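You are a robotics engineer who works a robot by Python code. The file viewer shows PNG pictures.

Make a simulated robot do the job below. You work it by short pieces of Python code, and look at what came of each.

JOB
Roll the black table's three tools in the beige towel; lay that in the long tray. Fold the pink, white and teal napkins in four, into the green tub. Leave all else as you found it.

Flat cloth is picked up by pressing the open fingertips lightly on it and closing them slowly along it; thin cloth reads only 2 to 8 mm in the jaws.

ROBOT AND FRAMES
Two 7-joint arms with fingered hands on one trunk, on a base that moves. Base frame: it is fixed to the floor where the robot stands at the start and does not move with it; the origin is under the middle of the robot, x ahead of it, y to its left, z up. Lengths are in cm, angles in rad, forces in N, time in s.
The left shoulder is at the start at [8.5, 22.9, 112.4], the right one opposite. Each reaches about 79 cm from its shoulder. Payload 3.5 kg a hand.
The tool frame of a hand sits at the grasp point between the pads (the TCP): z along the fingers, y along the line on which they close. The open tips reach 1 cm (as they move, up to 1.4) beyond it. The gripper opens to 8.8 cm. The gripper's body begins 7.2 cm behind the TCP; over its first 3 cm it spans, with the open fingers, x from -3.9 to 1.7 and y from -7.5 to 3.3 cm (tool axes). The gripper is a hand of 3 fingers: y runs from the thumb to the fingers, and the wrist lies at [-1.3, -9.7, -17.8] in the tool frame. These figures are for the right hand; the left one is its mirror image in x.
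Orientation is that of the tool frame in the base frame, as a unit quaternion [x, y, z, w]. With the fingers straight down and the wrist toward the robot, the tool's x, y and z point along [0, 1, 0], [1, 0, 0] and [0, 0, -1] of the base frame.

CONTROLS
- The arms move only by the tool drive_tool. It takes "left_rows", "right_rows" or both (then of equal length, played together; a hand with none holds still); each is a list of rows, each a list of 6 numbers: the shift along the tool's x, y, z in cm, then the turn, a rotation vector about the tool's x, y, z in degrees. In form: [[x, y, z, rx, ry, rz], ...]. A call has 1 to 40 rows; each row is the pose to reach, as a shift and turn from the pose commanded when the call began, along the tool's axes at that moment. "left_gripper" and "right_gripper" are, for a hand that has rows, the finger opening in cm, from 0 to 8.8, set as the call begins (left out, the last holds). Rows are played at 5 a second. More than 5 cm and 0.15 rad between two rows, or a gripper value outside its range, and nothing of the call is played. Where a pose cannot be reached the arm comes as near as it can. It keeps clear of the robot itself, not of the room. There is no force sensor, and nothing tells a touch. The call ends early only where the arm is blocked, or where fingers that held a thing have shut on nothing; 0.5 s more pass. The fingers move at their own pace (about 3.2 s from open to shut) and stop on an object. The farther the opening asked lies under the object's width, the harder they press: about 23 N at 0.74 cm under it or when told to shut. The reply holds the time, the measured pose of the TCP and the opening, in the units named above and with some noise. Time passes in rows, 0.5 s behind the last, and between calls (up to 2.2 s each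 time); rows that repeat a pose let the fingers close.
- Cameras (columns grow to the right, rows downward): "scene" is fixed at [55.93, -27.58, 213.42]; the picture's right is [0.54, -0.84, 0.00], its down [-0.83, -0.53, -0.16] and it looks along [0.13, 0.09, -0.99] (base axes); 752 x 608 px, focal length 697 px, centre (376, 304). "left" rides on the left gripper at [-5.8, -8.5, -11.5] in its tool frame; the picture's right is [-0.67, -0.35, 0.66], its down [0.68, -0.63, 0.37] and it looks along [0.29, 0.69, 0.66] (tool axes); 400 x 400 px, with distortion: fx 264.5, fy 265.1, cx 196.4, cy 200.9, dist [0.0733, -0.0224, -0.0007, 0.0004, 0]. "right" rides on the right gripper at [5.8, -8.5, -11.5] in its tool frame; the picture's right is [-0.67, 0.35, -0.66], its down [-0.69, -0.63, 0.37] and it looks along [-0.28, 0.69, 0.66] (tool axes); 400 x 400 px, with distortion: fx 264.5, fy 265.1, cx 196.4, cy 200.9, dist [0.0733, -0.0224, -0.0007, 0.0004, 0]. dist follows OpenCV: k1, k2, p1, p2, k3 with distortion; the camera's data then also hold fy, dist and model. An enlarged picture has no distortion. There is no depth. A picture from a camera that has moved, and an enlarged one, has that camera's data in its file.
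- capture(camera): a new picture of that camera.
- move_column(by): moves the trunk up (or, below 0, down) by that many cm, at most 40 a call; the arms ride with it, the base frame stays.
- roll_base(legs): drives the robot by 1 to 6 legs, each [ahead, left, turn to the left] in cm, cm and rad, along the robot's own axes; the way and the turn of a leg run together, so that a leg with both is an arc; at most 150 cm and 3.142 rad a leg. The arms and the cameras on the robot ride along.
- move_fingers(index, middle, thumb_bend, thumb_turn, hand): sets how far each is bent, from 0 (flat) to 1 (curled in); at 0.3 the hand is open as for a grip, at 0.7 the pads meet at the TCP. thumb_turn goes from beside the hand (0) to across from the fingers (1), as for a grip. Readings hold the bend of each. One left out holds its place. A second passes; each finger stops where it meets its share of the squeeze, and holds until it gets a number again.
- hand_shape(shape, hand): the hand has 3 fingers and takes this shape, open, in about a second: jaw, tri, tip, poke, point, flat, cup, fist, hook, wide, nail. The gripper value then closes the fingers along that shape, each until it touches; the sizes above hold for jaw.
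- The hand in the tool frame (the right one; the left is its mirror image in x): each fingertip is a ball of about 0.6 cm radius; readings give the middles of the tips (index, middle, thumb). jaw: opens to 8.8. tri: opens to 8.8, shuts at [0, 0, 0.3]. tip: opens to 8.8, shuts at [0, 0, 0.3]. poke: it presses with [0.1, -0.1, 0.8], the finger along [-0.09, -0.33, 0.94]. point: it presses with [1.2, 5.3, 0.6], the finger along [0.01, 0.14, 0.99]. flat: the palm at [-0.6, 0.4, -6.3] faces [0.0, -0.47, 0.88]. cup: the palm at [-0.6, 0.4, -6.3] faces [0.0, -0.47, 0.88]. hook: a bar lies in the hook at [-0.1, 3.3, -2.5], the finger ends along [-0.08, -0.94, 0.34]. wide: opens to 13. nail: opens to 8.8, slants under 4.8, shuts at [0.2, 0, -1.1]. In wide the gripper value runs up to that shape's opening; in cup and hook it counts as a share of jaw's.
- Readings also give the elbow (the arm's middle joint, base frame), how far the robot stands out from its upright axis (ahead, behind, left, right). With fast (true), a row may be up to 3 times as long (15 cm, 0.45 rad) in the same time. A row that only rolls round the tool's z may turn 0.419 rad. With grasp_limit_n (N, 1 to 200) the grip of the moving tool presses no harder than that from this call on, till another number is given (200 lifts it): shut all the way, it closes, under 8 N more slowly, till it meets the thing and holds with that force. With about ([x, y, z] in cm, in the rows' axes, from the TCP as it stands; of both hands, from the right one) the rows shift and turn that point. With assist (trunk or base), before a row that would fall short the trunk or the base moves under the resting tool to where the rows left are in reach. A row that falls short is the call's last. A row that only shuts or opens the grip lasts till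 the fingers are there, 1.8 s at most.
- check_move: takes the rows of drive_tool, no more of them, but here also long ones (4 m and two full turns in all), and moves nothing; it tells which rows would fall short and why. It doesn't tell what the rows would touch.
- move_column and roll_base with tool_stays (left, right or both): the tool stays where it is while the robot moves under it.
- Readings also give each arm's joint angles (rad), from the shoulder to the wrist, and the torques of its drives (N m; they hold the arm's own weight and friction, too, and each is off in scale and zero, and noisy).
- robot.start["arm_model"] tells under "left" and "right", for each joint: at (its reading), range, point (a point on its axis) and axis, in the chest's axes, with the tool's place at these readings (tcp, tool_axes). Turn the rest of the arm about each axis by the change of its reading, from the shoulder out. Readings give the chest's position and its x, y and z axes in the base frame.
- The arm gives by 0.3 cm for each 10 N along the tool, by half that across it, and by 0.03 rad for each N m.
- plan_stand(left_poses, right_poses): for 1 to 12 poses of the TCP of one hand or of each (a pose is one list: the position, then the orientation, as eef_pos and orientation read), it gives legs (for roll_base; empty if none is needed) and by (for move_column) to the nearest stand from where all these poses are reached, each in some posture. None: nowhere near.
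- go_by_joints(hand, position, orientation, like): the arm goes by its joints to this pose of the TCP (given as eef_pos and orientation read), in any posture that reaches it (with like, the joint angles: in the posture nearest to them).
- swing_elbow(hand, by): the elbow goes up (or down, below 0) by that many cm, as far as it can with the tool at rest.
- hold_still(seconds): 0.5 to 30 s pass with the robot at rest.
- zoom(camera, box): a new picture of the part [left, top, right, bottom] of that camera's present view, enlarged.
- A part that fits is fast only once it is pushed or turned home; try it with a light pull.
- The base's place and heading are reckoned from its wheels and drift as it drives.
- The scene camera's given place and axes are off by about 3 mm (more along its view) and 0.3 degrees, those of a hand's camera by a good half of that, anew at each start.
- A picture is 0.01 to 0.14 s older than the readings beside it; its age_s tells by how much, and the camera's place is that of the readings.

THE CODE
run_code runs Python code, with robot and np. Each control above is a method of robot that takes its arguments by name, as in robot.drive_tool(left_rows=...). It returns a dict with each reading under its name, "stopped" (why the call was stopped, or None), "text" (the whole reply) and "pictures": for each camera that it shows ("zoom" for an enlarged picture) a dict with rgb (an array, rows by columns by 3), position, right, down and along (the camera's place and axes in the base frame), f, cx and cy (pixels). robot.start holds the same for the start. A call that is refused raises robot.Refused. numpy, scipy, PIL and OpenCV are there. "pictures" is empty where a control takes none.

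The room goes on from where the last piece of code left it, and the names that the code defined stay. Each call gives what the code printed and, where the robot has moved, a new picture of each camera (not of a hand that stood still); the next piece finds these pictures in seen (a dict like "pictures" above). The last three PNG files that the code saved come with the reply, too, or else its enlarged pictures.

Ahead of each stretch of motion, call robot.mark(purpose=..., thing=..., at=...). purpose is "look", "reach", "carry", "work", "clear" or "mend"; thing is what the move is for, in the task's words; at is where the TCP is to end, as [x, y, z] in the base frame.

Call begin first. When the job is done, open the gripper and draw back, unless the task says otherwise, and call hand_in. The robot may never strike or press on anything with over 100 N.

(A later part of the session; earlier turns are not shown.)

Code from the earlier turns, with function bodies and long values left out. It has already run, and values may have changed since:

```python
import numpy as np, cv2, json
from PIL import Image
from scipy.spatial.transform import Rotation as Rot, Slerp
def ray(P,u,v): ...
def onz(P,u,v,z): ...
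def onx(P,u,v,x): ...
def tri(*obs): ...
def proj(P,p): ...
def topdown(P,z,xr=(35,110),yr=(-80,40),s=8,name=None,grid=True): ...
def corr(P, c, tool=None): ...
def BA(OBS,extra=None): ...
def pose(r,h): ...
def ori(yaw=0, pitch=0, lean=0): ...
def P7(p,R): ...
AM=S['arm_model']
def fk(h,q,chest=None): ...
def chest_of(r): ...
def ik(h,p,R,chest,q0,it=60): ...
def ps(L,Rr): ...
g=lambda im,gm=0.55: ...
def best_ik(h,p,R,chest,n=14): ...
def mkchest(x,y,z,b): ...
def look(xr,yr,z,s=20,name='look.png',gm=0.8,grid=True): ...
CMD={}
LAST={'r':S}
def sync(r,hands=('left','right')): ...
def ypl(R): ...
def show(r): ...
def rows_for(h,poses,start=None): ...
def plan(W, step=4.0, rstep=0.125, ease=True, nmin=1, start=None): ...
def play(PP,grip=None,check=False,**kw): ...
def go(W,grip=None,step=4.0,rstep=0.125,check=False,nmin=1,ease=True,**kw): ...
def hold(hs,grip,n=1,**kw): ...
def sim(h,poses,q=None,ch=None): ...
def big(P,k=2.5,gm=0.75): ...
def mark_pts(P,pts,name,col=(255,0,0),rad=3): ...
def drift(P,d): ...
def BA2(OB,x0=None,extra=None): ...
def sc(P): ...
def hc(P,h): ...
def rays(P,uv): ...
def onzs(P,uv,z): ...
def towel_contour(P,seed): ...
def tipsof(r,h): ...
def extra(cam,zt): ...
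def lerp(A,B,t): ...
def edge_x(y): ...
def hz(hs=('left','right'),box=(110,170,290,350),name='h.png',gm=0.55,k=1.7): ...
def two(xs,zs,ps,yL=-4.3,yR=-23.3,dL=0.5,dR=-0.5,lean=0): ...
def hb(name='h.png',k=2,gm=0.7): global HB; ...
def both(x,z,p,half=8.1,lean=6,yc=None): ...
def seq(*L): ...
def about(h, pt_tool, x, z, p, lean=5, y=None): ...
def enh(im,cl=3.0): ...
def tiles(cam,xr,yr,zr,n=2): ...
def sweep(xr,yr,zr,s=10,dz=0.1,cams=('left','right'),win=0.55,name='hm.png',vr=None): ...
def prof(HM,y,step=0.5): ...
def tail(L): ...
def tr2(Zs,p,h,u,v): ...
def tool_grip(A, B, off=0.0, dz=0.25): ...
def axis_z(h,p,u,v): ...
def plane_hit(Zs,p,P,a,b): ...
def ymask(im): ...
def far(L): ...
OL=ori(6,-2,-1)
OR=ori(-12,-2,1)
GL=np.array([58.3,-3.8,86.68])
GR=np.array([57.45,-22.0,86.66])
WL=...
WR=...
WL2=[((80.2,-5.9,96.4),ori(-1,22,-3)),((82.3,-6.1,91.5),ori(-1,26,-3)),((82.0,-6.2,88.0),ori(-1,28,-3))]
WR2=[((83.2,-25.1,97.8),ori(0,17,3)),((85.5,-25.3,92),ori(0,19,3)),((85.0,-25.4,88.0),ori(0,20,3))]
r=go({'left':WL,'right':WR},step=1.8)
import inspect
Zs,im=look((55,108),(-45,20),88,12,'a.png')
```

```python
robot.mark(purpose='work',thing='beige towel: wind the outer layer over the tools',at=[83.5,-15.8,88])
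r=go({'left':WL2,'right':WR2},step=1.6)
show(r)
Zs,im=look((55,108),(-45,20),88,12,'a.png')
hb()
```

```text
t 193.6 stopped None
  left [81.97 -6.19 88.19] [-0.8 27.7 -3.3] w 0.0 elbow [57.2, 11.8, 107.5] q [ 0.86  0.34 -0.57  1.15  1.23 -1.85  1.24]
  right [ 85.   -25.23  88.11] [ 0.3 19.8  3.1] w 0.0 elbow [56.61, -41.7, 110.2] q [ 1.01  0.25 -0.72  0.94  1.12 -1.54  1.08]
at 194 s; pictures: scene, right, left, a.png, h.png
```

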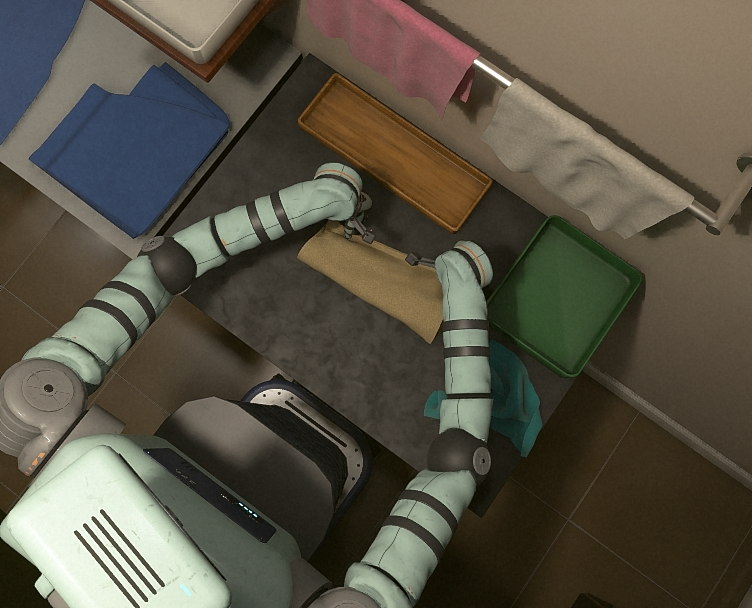

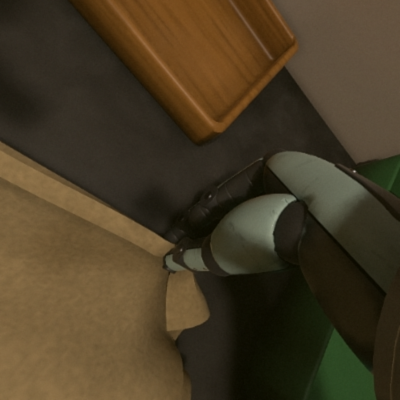

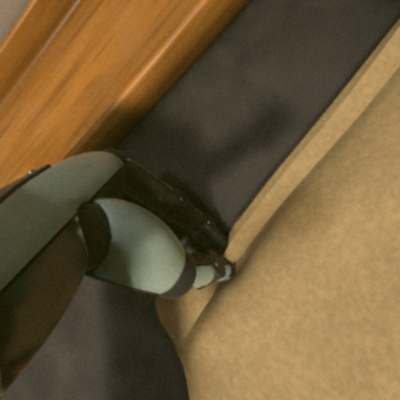

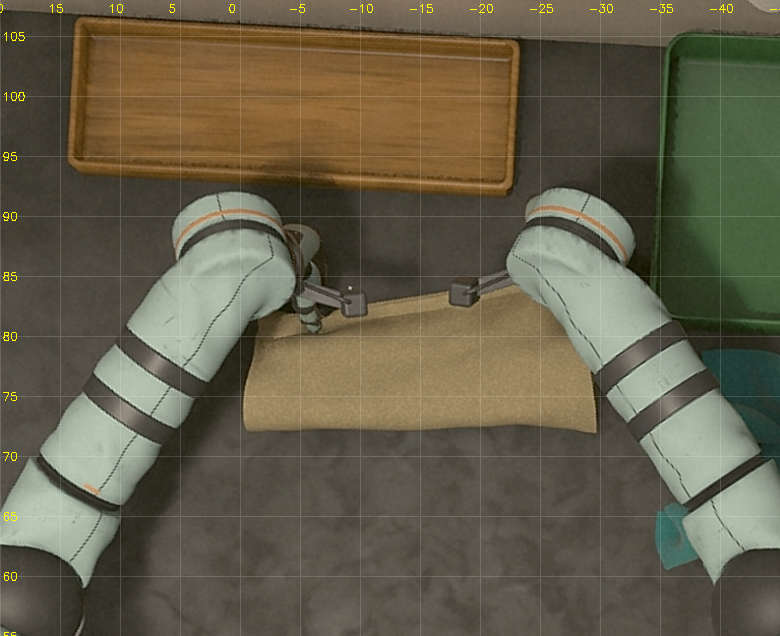

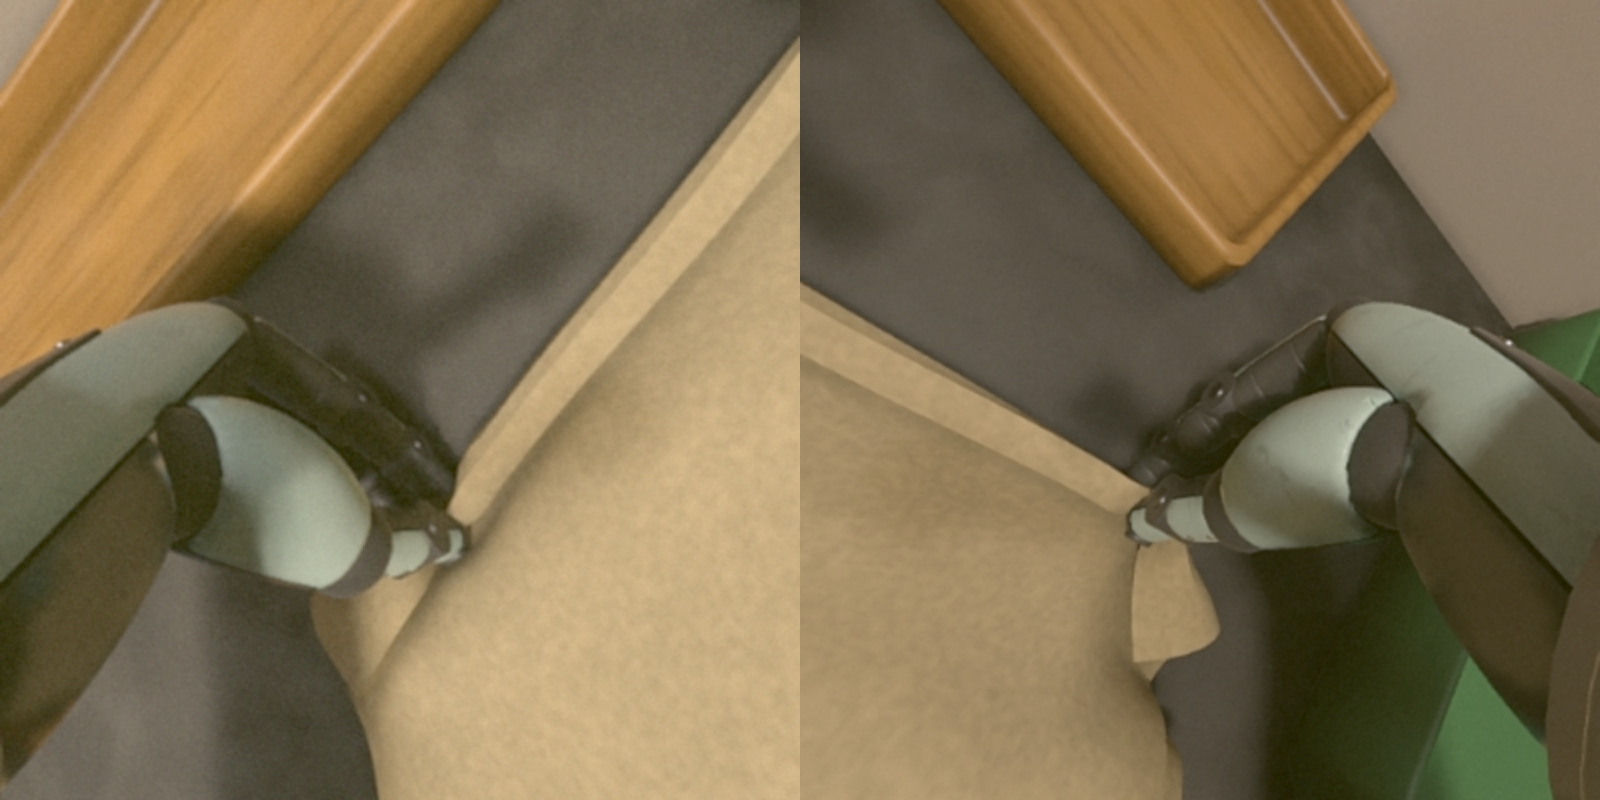

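```python
robot.mark(purpose='clear',thing='beige towel',at=[81,-15.5,95])
W={'left':[((82.5,-6.2,88.1),ori(-1,27,-3)),((83.2,-6.2,88.4),ori(-1,25,-3))],
   'right':[((85.5,-25.4,88.0),ori(0,20,3)),((86.0,-25.4,88.3),ori(0,19,3))]}
r=go(W,grip={'left':2.6,'right':2.6},step=0.3)
W={'left':[((83.4,-6.2,91),ori(-1,18,-4)),((81,-6.5,96),ori(0,5,-5))],
   'right':[((85.8,-25.2,91),ori(0,14,4)),((82,-24.3,96),ori(0,5,5))]}
r=go(W,grip={'left':5,'right':5},step=2.0)
show(r)
Zs,im=look((60,100),(-40,10),88,18,'a.png')
hb()
```

```text
t 197.2 stopped None
  left [80.9  -6.44 96.18] [ 0.1  5.  -5.1] w 4.97 elbow [54.3, 16.7, 105.6] q [ 0.72  0.46 -0.56  1.73  1.02 -1.87  1.48]
  right [ 81.88 -24.25  96.05] [0.2 5.2 5.4] w 4.92 elbow [54.0, -47.2, 108.1] q [ 0.87  0.41 -0.7   1.56  1.03 -1.73  1.41]
at 197 s; pictures: scene, right, left, a.png, h.png
```

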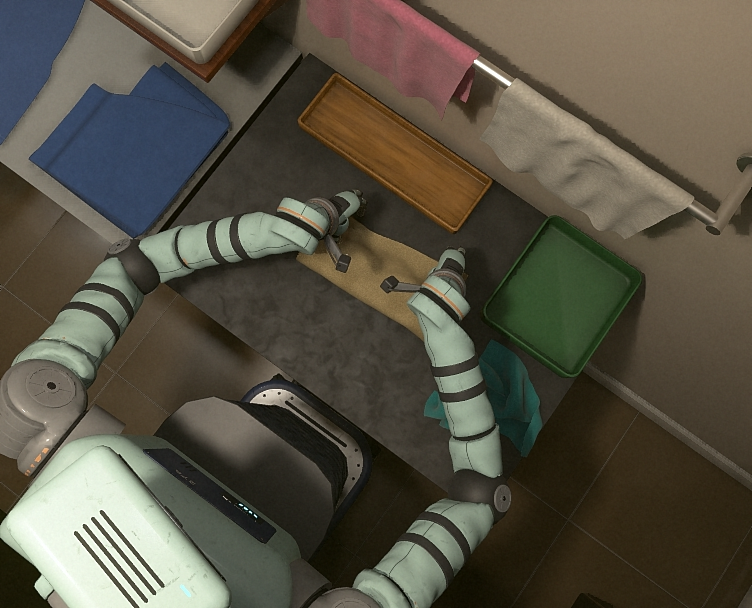

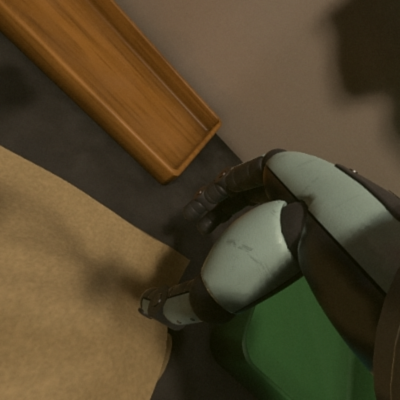

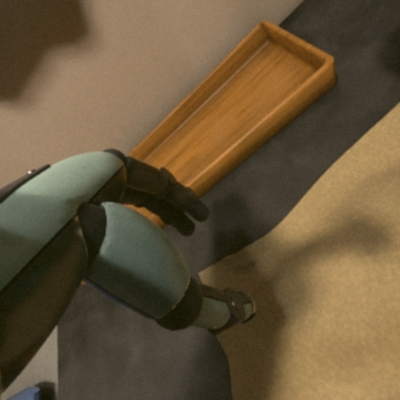

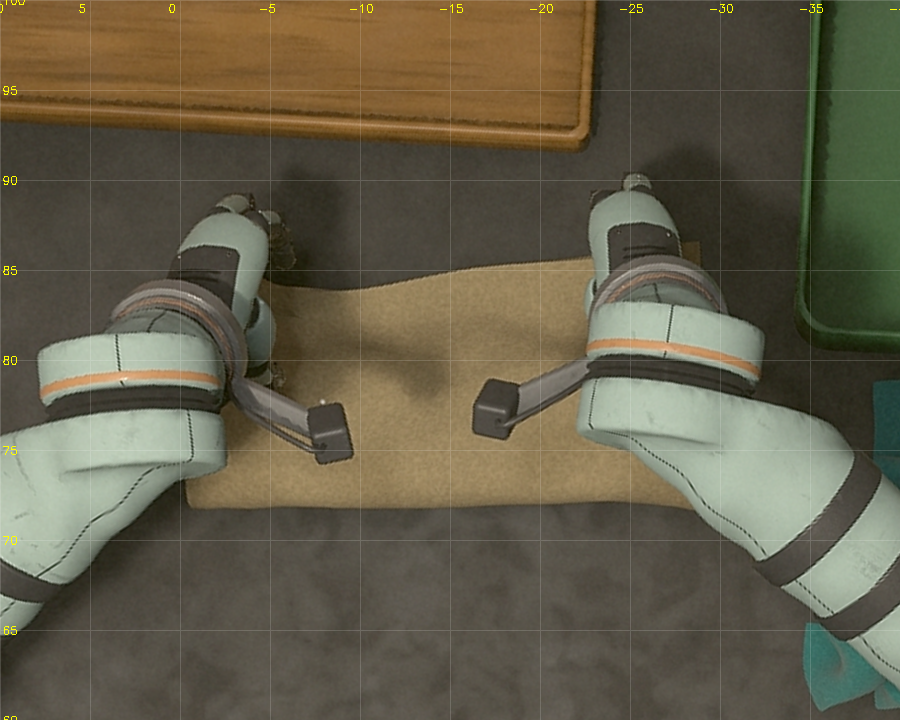

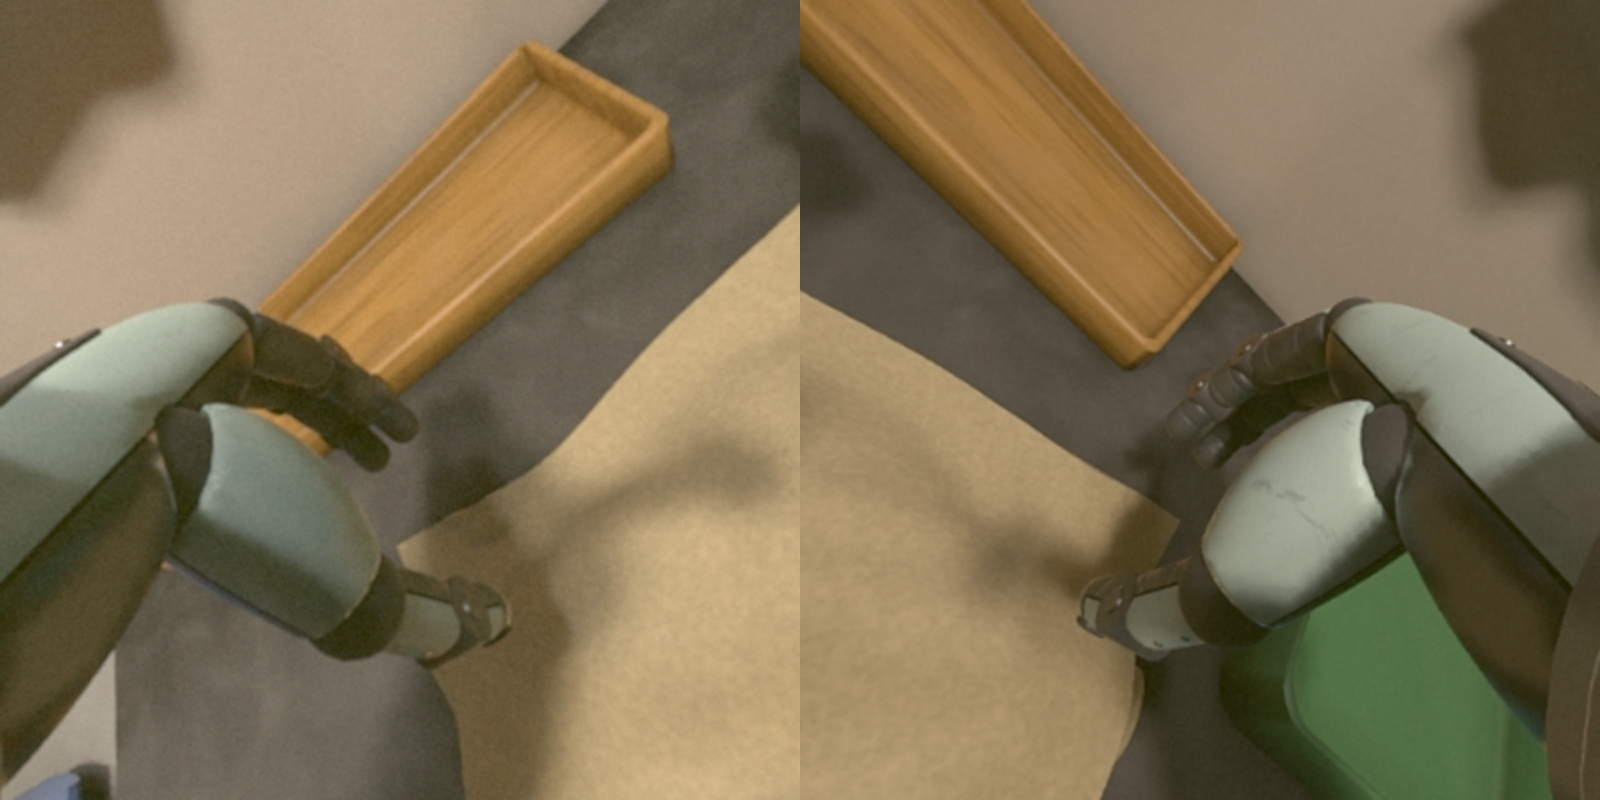

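```python
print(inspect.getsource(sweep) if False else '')
HM=sweep((69,90),(-24,-6),(85.3,93))
for y in (-10,-12,-15,-18,-21):
    print(y); prof(HM,y,0.5)
```

```text
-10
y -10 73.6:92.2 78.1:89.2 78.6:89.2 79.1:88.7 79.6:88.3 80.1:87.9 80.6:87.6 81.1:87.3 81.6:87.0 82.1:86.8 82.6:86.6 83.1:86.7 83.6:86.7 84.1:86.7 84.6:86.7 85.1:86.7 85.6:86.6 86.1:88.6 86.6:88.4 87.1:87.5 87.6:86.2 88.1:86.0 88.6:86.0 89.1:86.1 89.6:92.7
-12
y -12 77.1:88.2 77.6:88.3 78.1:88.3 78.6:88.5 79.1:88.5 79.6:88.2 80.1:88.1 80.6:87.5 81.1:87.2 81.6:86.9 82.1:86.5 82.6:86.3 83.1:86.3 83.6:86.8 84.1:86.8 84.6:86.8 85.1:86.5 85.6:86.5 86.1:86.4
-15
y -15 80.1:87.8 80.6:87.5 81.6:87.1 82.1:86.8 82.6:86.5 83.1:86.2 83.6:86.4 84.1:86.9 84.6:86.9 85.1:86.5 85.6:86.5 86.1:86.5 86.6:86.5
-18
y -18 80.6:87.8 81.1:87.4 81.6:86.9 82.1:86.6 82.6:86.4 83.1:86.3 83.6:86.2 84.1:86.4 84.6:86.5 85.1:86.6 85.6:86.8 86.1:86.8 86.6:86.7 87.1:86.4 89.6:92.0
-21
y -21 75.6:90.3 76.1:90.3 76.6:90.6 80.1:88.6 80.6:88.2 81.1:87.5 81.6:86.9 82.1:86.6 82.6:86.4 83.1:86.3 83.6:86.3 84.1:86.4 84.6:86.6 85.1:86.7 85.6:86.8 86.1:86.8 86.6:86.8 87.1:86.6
at 197 s; pictures: hm.png
```

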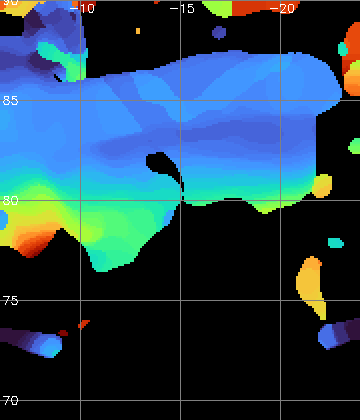

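```python
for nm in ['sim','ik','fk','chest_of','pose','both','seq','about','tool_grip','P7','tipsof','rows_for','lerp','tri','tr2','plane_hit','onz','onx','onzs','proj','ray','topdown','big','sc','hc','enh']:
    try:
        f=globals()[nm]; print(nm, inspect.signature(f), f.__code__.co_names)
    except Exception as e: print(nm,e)
def p7(p,R): return list(map(float,p))+list(map(float,R.as_quat()))
for pit in (-3,-10,-15,-20):
    L=[p7((76,-7,87.7),ori(0,-3,-5)),p7((99.8,2.7,88.5),ori(-3,pit,-5))]
    Rr=[p7((76,-23,87.7),ori(0,-3,5)),p7((99.0,-13.3,88.5),ori(-3,pit,5))]
    print(pit, robot.plan_stand(left_poses=L,right_poses=Rr)['text'])
print({k:v for k,v in r.items() if k not in('pictures','text')})
```

```text
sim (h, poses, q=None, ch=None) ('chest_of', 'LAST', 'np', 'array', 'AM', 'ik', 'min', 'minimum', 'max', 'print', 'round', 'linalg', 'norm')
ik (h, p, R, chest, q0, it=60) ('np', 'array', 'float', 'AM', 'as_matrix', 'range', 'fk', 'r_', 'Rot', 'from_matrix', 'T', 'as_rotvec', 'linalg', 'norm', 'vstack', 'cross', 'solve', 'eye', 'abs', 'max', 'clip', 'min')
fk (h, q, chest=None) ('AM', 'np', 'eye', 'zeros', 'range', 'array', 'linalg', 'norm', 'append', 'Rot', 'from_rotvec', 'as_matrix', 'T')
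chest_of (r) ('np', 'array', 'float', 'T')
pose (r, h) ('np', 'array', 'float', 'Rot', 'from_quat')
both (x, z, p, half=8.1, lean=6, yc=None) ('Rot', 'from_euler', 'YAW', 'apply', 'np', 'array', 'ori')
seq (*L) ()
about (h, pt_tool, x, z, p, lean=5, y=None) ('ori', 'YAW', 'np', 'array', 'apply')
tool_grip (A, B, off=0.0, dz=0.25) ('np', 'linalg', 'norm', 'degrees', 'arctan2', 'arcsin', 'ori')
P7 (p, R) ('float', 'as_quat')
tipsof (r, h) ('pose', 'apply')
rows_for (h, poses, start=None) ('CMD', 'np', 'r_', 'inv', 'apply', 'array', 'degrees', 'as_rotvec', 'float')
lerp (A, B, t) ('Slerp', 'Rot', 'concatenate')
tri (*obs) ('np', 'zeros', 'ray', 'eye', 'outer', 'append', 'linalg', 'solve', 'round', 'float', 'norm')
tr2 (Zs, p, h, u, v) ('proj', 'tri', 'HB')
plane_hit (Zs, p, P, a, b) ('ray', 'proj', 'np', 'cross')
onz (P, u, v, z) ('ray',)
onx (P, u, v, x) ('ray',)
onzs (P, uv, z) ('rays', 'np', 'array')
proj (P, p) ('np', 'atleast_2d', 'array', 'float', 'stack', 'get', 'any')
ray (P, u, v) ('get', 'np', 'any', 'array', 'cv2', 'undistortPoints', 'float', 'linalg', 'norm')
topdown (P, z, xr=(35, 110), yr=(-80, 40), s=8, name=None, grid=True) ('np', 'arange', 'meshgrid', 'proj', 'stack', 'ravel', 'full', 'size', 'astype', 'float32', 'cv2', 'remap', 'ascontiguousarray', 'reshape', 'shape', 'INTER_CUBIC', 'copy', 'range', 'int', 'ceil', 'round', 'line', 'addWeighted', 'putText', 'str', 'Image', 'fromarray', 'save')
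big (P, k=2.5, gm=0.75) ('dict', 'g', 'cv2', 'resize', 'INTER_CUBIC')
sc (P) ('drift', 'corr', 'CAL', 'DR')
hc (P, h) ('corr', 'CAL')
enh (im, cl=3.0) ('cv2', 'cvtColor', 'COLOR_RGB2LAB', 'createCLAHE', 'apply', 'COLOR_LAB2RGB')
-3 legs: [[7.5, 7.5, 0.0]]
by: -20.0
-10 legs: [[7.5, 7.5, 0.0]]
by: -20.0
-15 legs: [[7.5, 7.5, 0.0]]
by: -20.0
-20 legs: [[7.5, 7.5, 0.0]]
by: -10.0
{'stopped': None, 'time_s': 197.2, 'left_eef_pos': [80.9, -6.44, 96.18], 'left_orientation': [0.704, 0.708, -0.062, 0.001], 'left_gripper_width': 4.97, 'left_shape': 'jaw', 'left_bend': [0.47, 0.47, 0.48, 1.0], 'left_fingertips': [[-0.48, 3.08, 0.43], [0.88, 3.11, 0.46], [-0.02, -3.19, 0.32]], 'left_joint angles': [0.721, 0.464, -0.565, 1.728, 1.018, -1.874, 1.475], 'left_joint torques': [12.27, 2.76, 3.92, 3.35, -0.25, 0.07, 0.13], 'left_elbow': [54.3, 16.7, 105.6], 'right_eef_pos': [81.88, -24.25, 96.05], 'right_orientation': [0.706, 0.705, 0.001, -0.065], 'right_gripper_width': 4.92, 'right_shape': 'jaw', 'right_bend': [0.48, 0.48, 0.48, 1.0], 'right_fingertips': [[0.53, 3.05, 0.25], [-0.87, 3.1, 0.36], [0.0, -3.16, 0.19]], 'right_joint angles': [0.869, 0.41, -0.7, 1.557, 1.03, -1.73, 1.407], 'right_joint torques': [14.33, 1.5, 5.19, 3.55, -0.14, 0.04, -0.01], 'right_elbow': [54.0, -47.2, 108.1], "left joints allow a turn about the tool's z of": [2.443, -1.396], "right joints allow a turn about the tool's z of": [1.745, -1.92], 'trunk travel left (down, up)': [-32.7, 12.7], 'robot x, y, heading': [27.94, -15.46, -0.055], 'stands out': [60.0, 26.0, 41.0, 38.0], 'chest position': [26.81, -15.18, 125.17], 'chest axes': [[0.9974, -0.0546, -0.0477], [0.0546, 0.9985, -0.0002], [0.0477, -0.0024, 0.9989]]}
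at 197 s; pictures: scene
```

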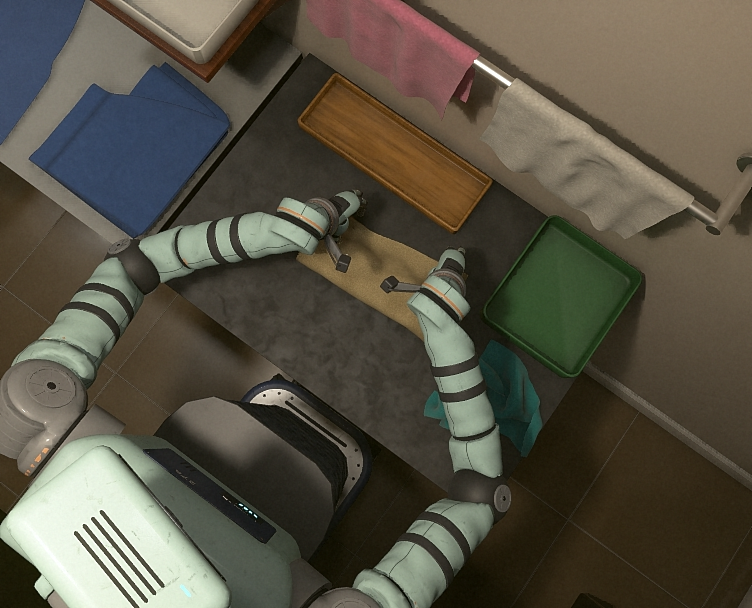

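```python
S=robot.start
print(S['chest position'],S['chest axes'],S['trunk travel left (down, up)'])
print(chest_of(r))
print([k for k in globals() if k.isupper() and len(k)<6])
```

```text
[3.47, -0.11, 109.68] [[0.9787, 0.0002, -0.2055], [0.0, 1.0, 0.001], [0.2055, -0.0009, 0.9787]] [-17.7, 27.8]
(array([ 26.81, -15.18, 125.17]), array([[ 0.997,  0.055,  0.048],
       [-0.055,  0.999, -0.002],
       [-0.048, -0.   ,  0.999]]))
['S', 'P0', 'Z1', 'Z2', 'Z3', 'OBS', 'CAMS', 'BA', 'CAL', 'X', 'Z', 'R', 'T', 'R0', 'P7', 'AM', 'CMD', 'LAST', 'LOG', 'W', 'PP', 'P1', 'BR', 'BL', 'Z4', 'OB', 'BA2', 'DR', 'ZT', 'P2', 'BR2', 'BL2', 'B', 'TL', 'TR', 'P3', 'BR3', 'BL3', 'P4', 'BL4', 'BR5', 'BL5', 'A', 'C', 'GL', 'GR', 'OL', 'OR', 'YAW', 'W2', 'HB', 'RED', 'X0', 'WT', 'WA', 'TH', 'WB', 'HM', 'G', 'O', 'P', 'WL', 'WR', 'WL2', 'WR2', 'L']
at 197 s; pictures: none, as the robot has not moved
```

```python
def chest_at(dz,base=None):
    # dz: trunk height relative to the start (now +15)
    bx,by,bh=base if base is not None else r['robot x, y, heading']
    t=dz/15.0
    pit=0.207*(1-t)+0.0477*t
    cx=3.47*(1-t)+(-1.15)*t
    cz=109.68*(1-t)+125.17*t
    Rz=Rot.from_euler('z',bh); Rc=(Rz*Rot.from_euler('y',pit)).as_matrix()
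    return (Rz.apply([cx,0.1,cz])+np.array([bx,by,0]),Rc)
print(chest_at(15))
LAST_ok=LAST
for dz in (3,0,-3):
  for pit in (-3,-8):
    print('dz',dz,'pit',pit)
    ch=chest_at(dz)
    sim('left',[((80.9,-6.4,96.2),ori(0,5,-5)),((76,-7,87.7),ori(0,-3,-5)),((88,-2,94),ori(-2,pit,-5)),((100.3,3.2,88.7),ori(-3,pit,-5)),((99,3.2,97),ori(-3,pit-5,-5))],ch=ch)
    sim('right',[((81.9,-24.2,96.2),ori(0,5,5)),((76,-23,87.7),ori(0,-3,5)),((88,-18,94),ori(-2,pit,5)),((99.5,-12.8,88.7),ori(-3,pit,5)),((98,-12.8,97),ori(-3,pit-5,5))],ch=ch)
```

```text
(array([ 26.797, -15.297, 125.17 ]), array([[ 0.997,  0.055,  0.048],
       [-0.055,  0.998, -0.003],
       [-0.048,  0.   ,  0.999]]))
dz 3 pit -3
left q [ 1.11  0.6  -0.28  1.33  1.04 -1.58  0.91] margin 0.33 err 0.01 elbow [ 63.  17. 101.] wrist [ 87.   7. 113.] reach 49.8
right q [ 1.94 -0.2   2.54  0.06  2.83 -1.54  1.14] margin 0.03 err 35.51 elbow [ 63. -26. 113.] wrist [ 87. -12. 113.] reach 58.9
dz 3 pit -8
left q [ 1.07  0.65 -0.33  1.41  0.98 -1.47  0.93] margin 0.33 err 0.01 elbow [ 63.  19. 100.] wrist [ 86.   7. 112.] reach 48.5
right q [ 1.5   0.14 -0.75  0.93  0.76 -1.42  1.37] margin 0.41 err 0.03 elbow [ 64. -34. 107.] wrist [ 84. -15. 112.] reach 55.1
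dz 0 pit -3
left q [ 1.16  0.58 -0.19  1.38  1.06 -1.74  0.94] margin 0.20 err 0.03 elbow [65. 17. 98.] wrist [ 87.   7. 113.] reach 48.9
right q [ 1.6   0.14 -0.66  0.89  0.89 -1.56  1.35] margin 0.38 err 0.02 elbow [ 65. -34. 106.] wrist [ 86. -15. 113.] reach 55.4
dz 0 pit -8
left q [ 1.11  0.63 -0.23  1.46  1.01 -1.62  0.95] margin 0.20 err 0.03 elbow [64. 18. 97.] wrist [ 86.   7. 112.] reach 47.6
right q [ 1.55  0.17 -0.71  1.01  0.81 -1.54  1.4 ] margin 0.38 err 0.03 elbow [ 65. -35. 104.] wrist [ 84. -15. 112.] reach 54.2
dz -3 pit -3
left q [ 1.22  0.55 -0.09  1.42  1.09 -1.89  0.97] margin 0.16 err 0.03 elbow [66. 15. 95.] wrist [ 87.   7. 113.] reach 48.3
right q [ 1.65  0.16 -0.61  0.95  0.93 -1.68  1.38] margin 0.32 err 0.02 elbow [ 66. -34. 103.] wrist [ 86. -15. 113.] reach 54.8
dz -3 pit -8
left q [ 1.17  0.59 -0.13  1.5   1.04 -1.78  0.97] margin 0.16 err 0.03 elbow [65. 17. 94.] wrist [ 86.   7. 112.] reach 46.9
right q [ 1.61  0.19 -0.66  1.06  0.86 -1.65  1.43] margin 0.32 err 0.01 elbow [ 66. -35. 102.] wrist [ 84. -15. 112.] reach 53.6
at 197 s; pictures: none, as the robot has not moved
```

```python
robot.mark(purpose='reach',thing='rolled beige towel',at=[76,-15,88])
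r=robot.move_column(by=-15,tool_stays='both')
show(r); sync(r)
print(r['chest position'],r['chest axes'],r['stands out'])
Zs,im=look((60,108),(-40,18),88,15,'a.png')
hb()
```

```text
t 200.1 stopped None
  left [80.93 -6.38 96.28] [ 0.   5.  -5.1] w 4.97 elbow [64.2, 17.8, 97.5] q [ 1.13  0.64 -0.45  2.02  1.77 -2.56  2.09]
  right [ 81.92 -24.25  96.17] [0.2 5.2 5.4] w 4.92 elbow [62.6, -48.6, 99.1] q [ 1.24  0.55 -0.56  1.86  1.62 -2.36  1.9 ]
[31.62, -15.44, 109.76] [[0.9772, -0.0535, -0.2053], [0.0546, 0.9985, -0.0002], [0.205, -0.011, 0.9787]] [60.0, 26.0, 42.0, 38.0]
at 200 s; pictures: scene, a.png, h.png
```

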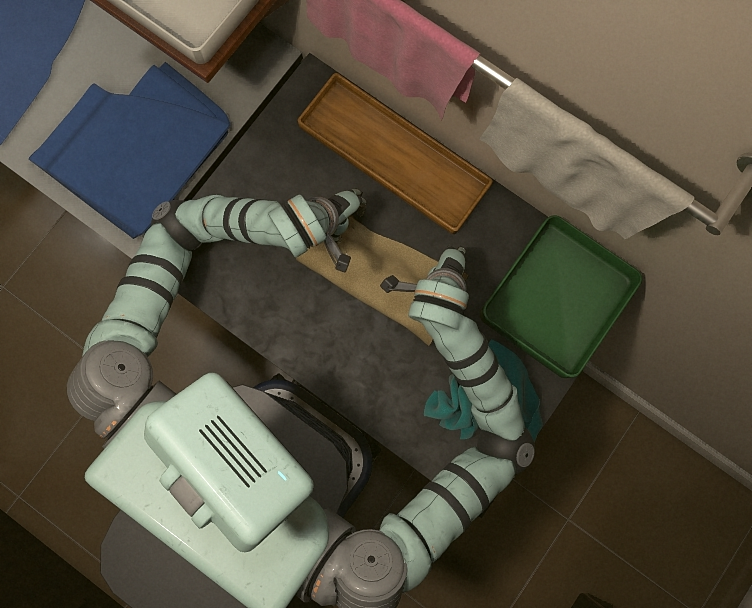

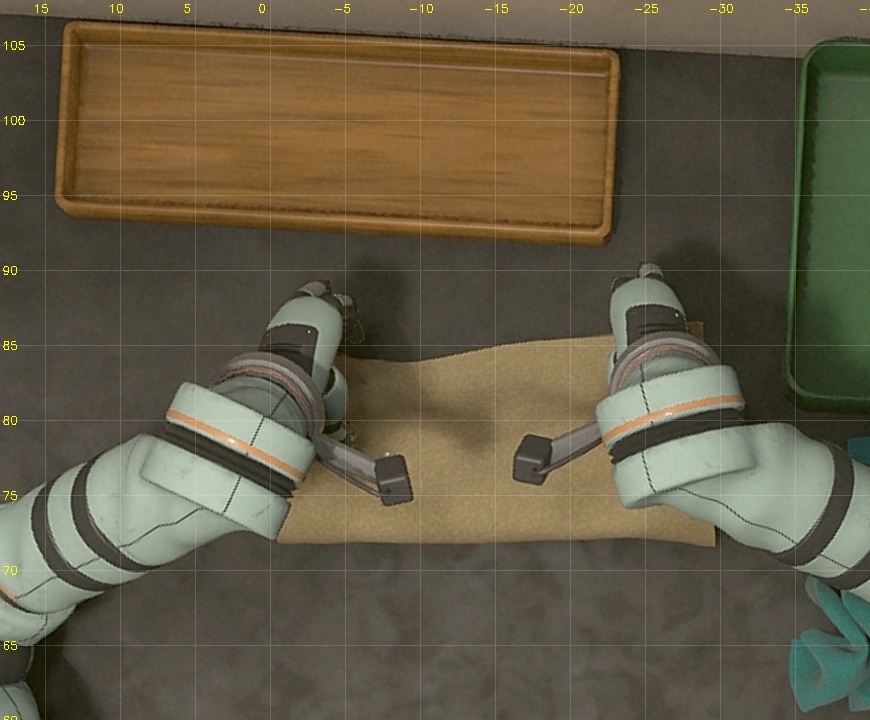

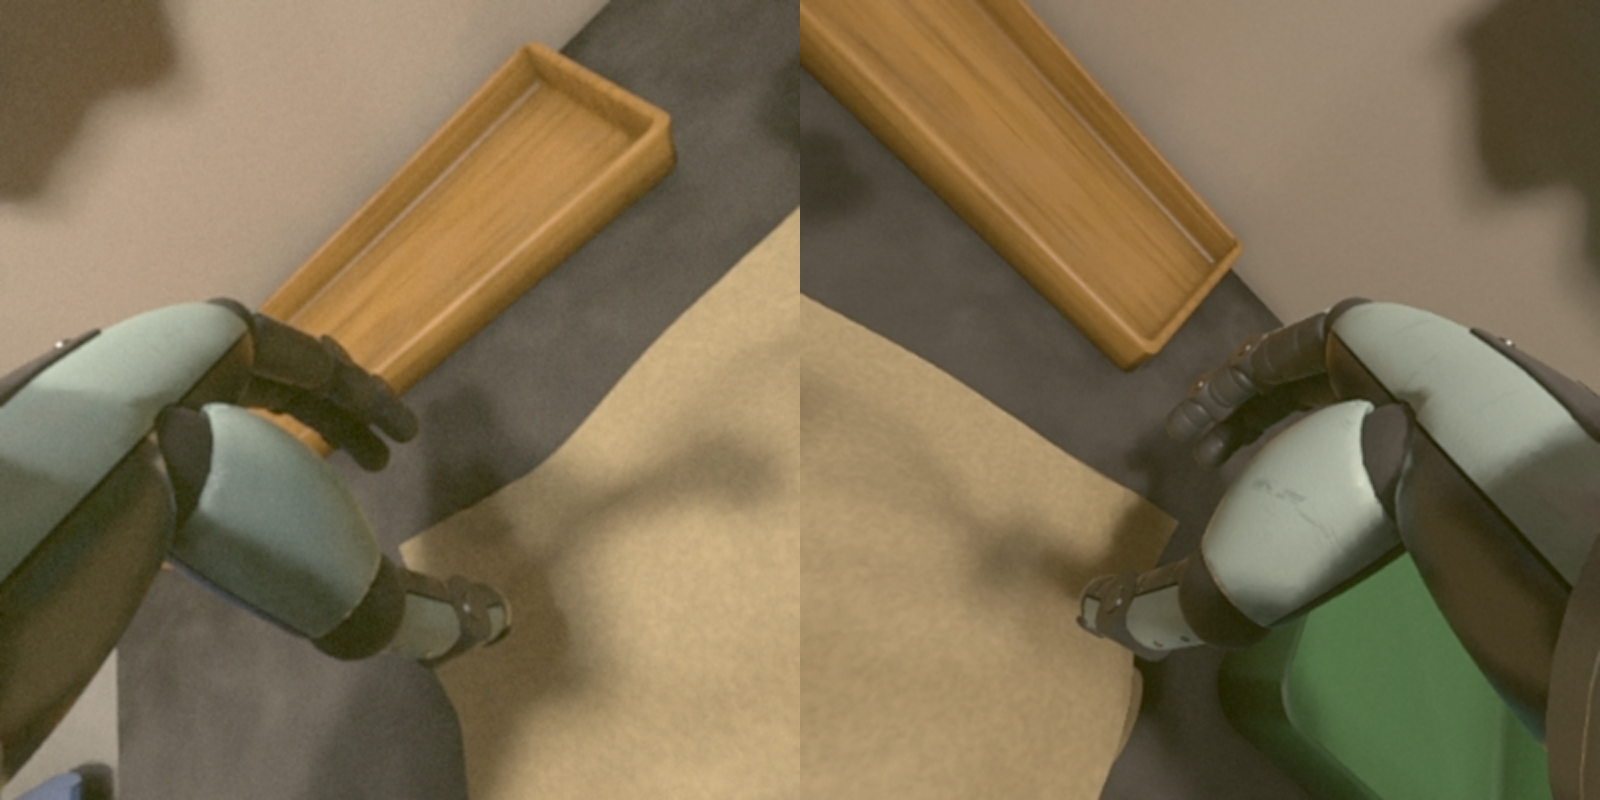

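```python
WL=[((77.2,-7.0,93.5),ori(0,0,-5)),((76.0,-7.2,91),ori(0,-3,-5)),((76.0,-7.2,87.5),ori(0,-3,-5))]
WR=[((77.6,-23.3,93.5),ori(0,0,5)),((76.2,-23.2,91),ori(0,-3,5)),((76.2,-23.2,87.5),ori(0,-3,5))]
sim('left',WL); sim('right',WR)
print(go({'left':WL,'right':WR},step=1.3,check=True))
print(AM['left'].keys() if hasattr(AM['left'],'keys') else '')
print([j['range'] for j in S['arm_model']['left']['joints']] if 'joints' in S['arm_model']['left'] else S['arm_model']['left'])
```

```text
left q [ 0.8   0.54 -0.55  2.25  1.21 -2.37  1.93] margin 0.24 err 0.02 elbow [58. 18. 89.] wrist [ 65.  -4. 105.] reach 30.6
right q [ 0.95  0.54 -0.71  2.14  1.18 -2.21  1.9 ] margin 0.35 err 0.02 elbow [ 57. -50.  91.] wrist [ 66. -26. 105.] reach 33.2
11 rows; every row is in reach
left fingertips at the last pose, as now bent (base frame): [[79.1, -7.8, 87.2], [79.1, -6.4, 87.1], [72.8, -7.3, 86.9]]
right fingertips at the last pose, as now bent (base frame): [[79.3, -22.7, 87.3], [79.3, -24.1, 87.2], [73.0, -23.2, 87.0]]
None
dict_keys(['at', 'range', 'point', 'axis', 'slides', 'tcp', 'tool_axes'])
{'at': [2.73179, 0.55519, -1.34355, 0.60947, 2.61066, -2.42636, 1.59575], 'range': [[-1.15192, 2.96706], [-0.40143, 2.56563], [-2.56563, 2.56563], [0.03491, 2.51327], [-2.86234, 2.86234], [-2.86234, 2.86234], [-3.00197, 3.00197]], 'point': [[3.62, 17.41, 0.05], [4.41, 23.02, 3.69], [7.86, 22.84, 12.04], [15.61, 19.54, 31.58], [18.8, 16.5, 40.1], [23.69, 5.12, 55.08], [27.83, 5.11, 51.47]], 'axis': [[0.0008, -0.9556, -0.2946], [-0.9184, -0.1172, 0.3778], [-0.3825, 0.0203, -0.9237], [0.9175, -0.1095, -0.3824], [-0.2513, 0.5855, -0.7708], [-0.946, 0.0224, -0.3234], [-0.7535, 0.0025, 0.6575]], 'slides': [False, False, False, False, False, False, False], 'tcp': [36.83, 3.8, 39.68], 'tool_axes':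 [[0.0016, 1.0, -0.002], [0.9786, -0.0011, 0.206], [0.206, -0.0023, -0.9785]]}
at 200 s; pictures: scene
```

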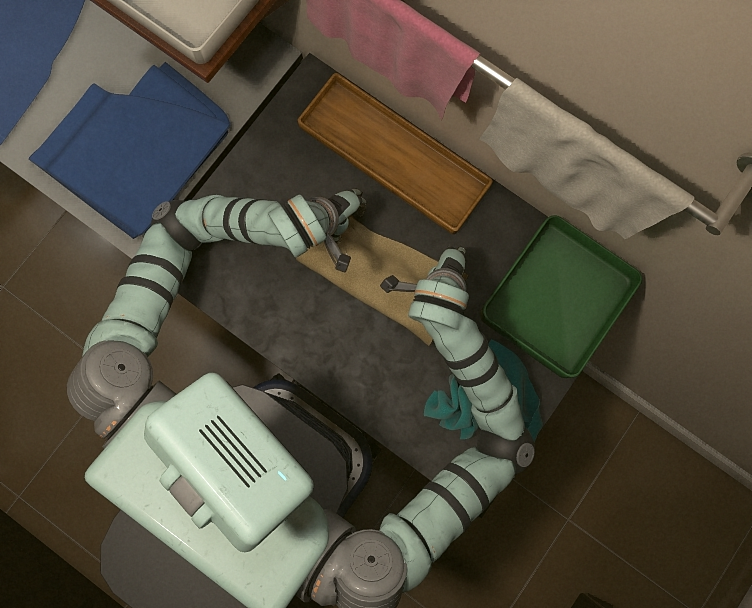

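```python
r=robot.swing_elbow(hand='left',by=11); print(r['text'][:200])
r=robot.swing_elbow(hand='right',by=10); print(r['text'][:200])
show(r); sync(r)
sim('left',WL); sim('right',WR)
```

```text
time_s: 201.3
left_eef_pos: [80.93, -6.41, 96.23]
left_orientation: [0.704, 0.707, -0.062, 0.001]
left_gripper_width: 4.97
left_shape: jaw
left_bend: [0.47, 0.47, 0.48, 1.0]
left_fingertips: [[-0.48, 
time_s: 202.4
left_eef_pos: [80.91, -6.45, 96.16]
left_orientation: [0.704, 0.707, -0.062, 0.001]
left_gripper_width: 4.97
left_shape: jaw
left_bend: [0.47, 0.47, 0.48, 1.0]
left_fingertips: [[-0.48, 
t 202.4 stopped None
  left [80.91 -6.45 96.16] [ 0.   5.  -5.1] w 4.97 elbow [64.5, 23.2, 108.2] q [ 1.41  0.97 -0.9   2.03  1.69 -1.96  1.99]
  right [ 81.89 -24.21  96.09] [0.1 5.2 5. ] w 4.92 elbow [62.9, -53.3, 109.4] q [ 1.54  0.84 -1.01  1.87  1.64 -1.84  1.87]
left q [ 1.2   0.93 -1.04  2.27  1.26 -1.95  2.19] margin 0.22 err 0.02 elbow [ 63.  24. 102.] wrist [ 65.  -4. 105.] reach 30.1
right q [ 1.34  0.83 -1.16  2.16  1.24 -1.83  2.13] margin 0.34 err 0.02 elbow [ 61. -54. 104.] wrist [ 66. -26. 105.] reach 32.8
at 202 s; pictures: scene
```

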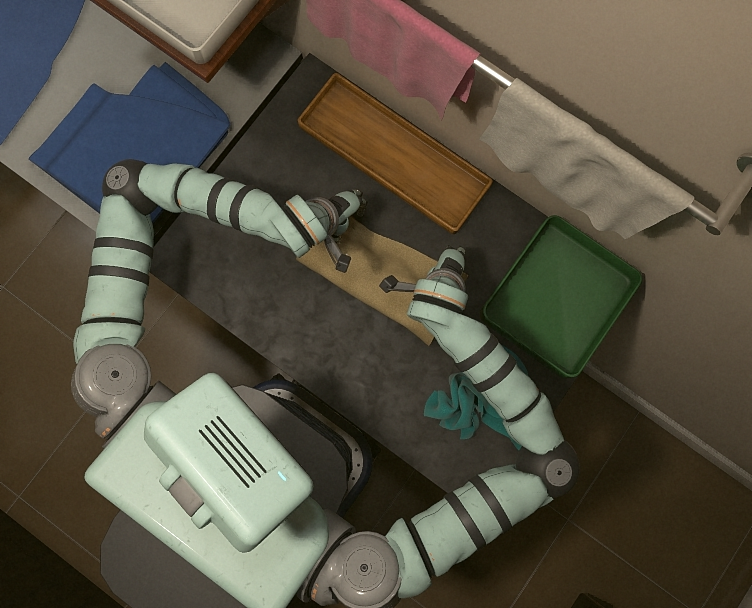

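```python
robot.mark(purpose='reach',thing='rolled beige towel',at=[76,-15.2,87.6])
WL=[((77.4,-7.0,94.5),ori(0,0,-5)),((76.1,-7.2,91.8),ori(0,-3,-5))]
WR=[((77.8,-23.3,94.5),ori(0,0,5)),((76.3,-23.2,91.8),ori(0,-3,5))]
r=go({'left':WL,'right':WR},grip={'left':8.8,'right':8.8},step=1.1)
show(r)
print(tipsof(r,'left'),tipsof(r,'right'))
Zs,im=look((64,92),(-34,4),88,22,'a.png')
hb()
```

```text
t 204.6 stopped None
  left [76.11 -7.14 91.78] [ 0.1 -2.9 -5. ] w 8.12 elbow [63.6, 24.1, 105.6] q [ 1.32  0.98 -1.    2.3   1.44 -2.    2.24]
  right [ 76.29 -23.19  91.75] [ 0.  -2.9  5. ] w 8.76 elbow [62.0, -54.5, 106.9] q [ 1.44  0.86 -1.12  2.19  1.4  -1.89  2.16]
[[81.018 -7.617 91.962]
 [81.021 -6.329 91.648]
 [71.132 -7.151 91.416]] [[ 81.143 -22.73   91.817]
 [ 81.325 -24.055  91.599]
 [ 71.384 -23.15   91.353]]
at 206 s; pictures: scene, right, left, a.png, h.png
```

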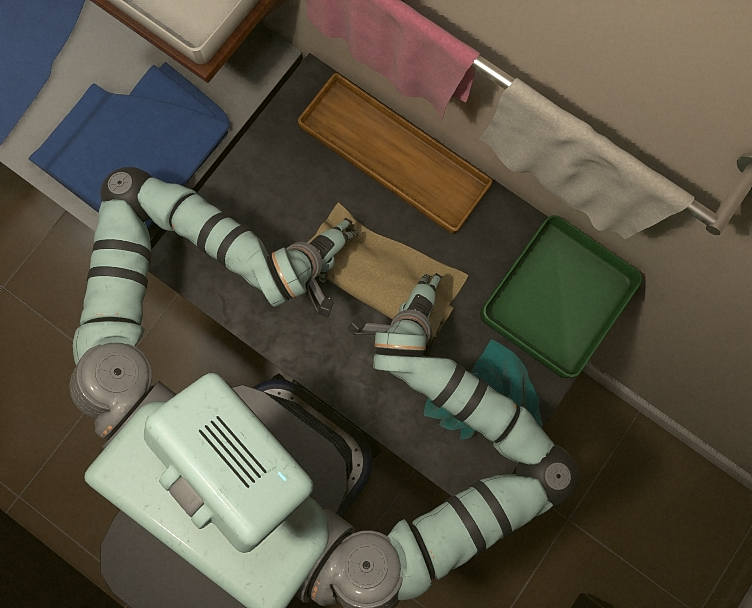

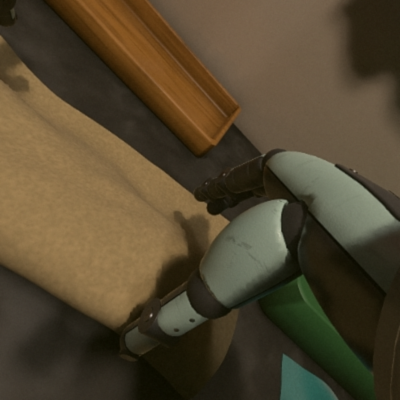

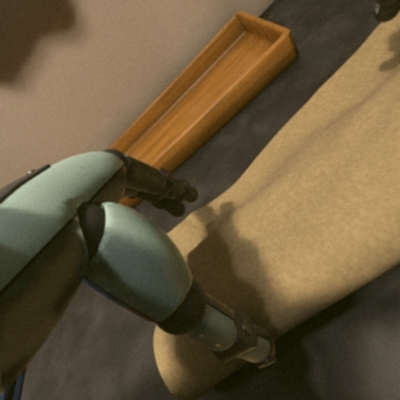

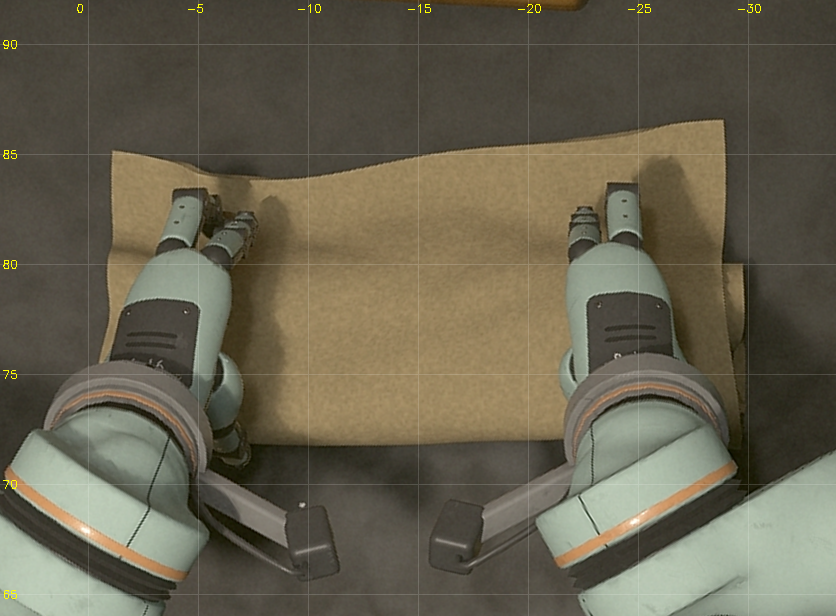

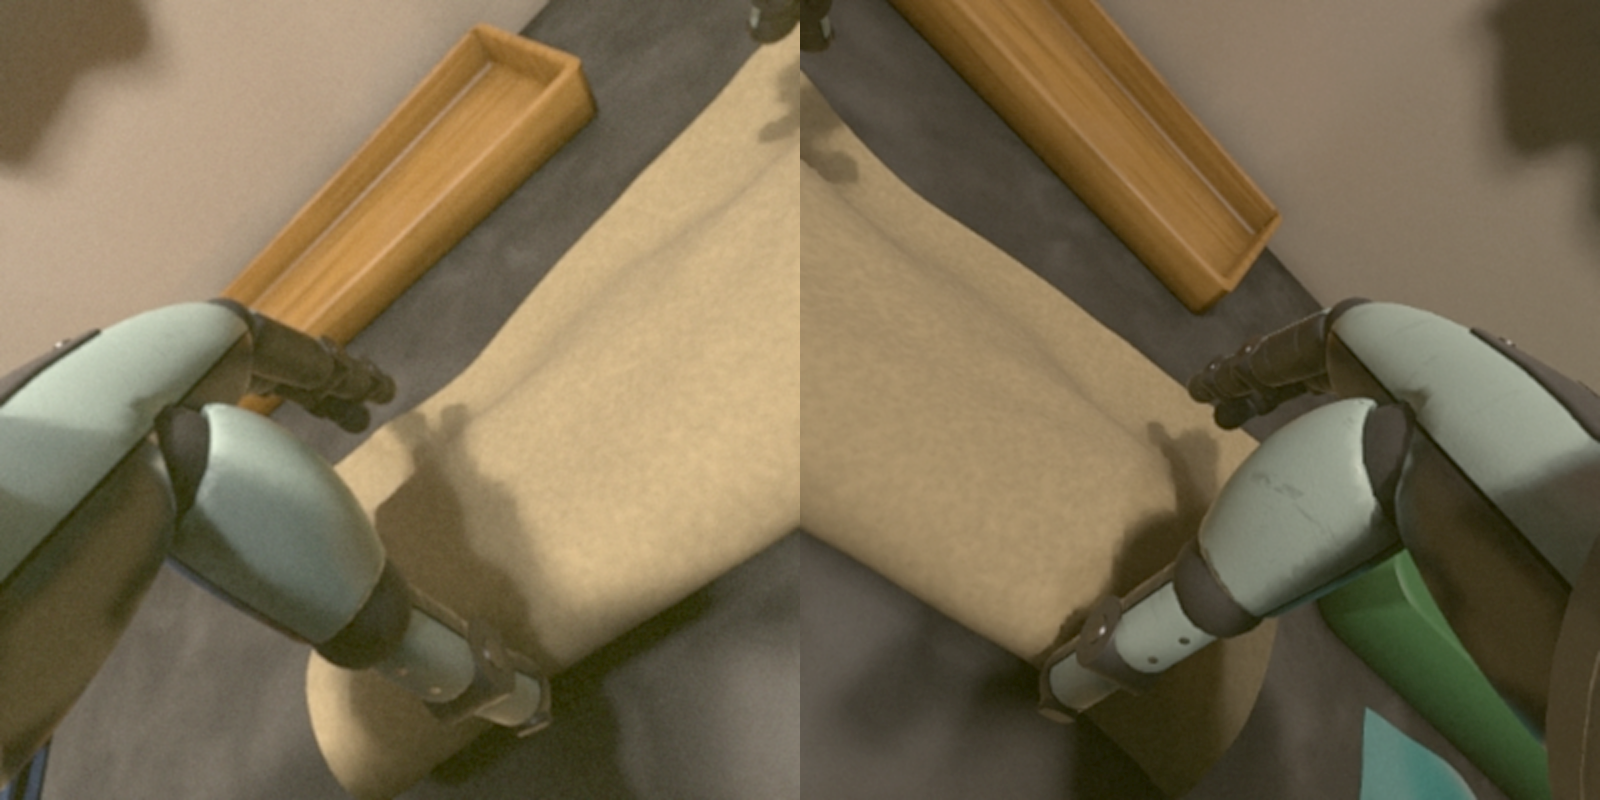

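```python
HM=sweep((69,90),(-24,-6),(85.3,93))
for y in (-11,-13,-15,-17,-19):
    prof(HM,y,0.5)
```

```text
y -11 69.1:91.6 69.6:90.9 70.1:88.2 70.6:88.0 71.1:88.6 71.6:89.0 72.1:89.0 72.6:88.7 73.1:88.0 73.6:87.3 75.1:89.8 77.1:89.3 77.6:89.3 79.6:91.0 80.1:91.0 80.6:91.0 81.1:87.5 81.6:87.4 82.1:92.7 82.6:92.6 83.1:86.4 83.6:86.5 84.1:86.5 84.6:86.5 85.1:86.5 85.6:86.6 86.1:86.5
y -13 72.1:88.9 72.6:88.9 73.1:88.6 77.6:89.1 78.1:89.0 78.6:88.9 82.6:86.4 83.1:86.4 83.6:86.5 84.1:86.6 84.6:86.6 85.1:86.6 85.6:86.6 86.1:86.6 89.6:92.7
y -15 75.1:89.9 75.6:89.8 76.1:89.6 76.6:89.4 77.1:89.3 77.6:89.2 78.1:89.1 78.6:89.0 82.6:86.5 83.1:86.4 83.6:86.4 84.1:86.5 84.6:86.6 85.1:86.6 85.6:86.6 86.1:86.6 86.6:86.6
y -17 72.1:87.8 72.6:87.8 73.1:89.8 73.6:89.9 74.1:89.9 74.6:89.9 75.1:89.9 75.6:89.9 76.1:89.7 76.6:89.6 77.1:89.4 77.6:89.3 78.1:89.2 78.6:89.1 79.1:88.8 83.1:86.4 83.6:86.3 84.1:91.5 84.6:86.6 85.1:86.7 85.6:86.7 86.1:86.7 86.6:86.6 87.1:86.6 88.6:90.7 89.1:90.6 89.6:91.4
y -19 71.1:88.2 71.6:88.1 72.1:88.1 72.6:88.1 73.1:87.7 73.6:89.9 74.1:90.0 74.6:90.0 75.1:90.0 75.6:90.0 76.1:89.9 76.6:89.8 77.1:89.7 77.6:89.5 78.1:89.2 78.6:89.1 81.1:91.6 81.6:91.5 82.1:86.7 82.6:86.4 83.1:86.3 83.6:86.3 84.1:86.3 84.6:86.7 85.1:86.7 85.6:86.7 86.1:86.7 86.6:86.7 87.1:86.7 88.6:92.5 89.6:92.8
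at 209 s; pictures: hm.png
```

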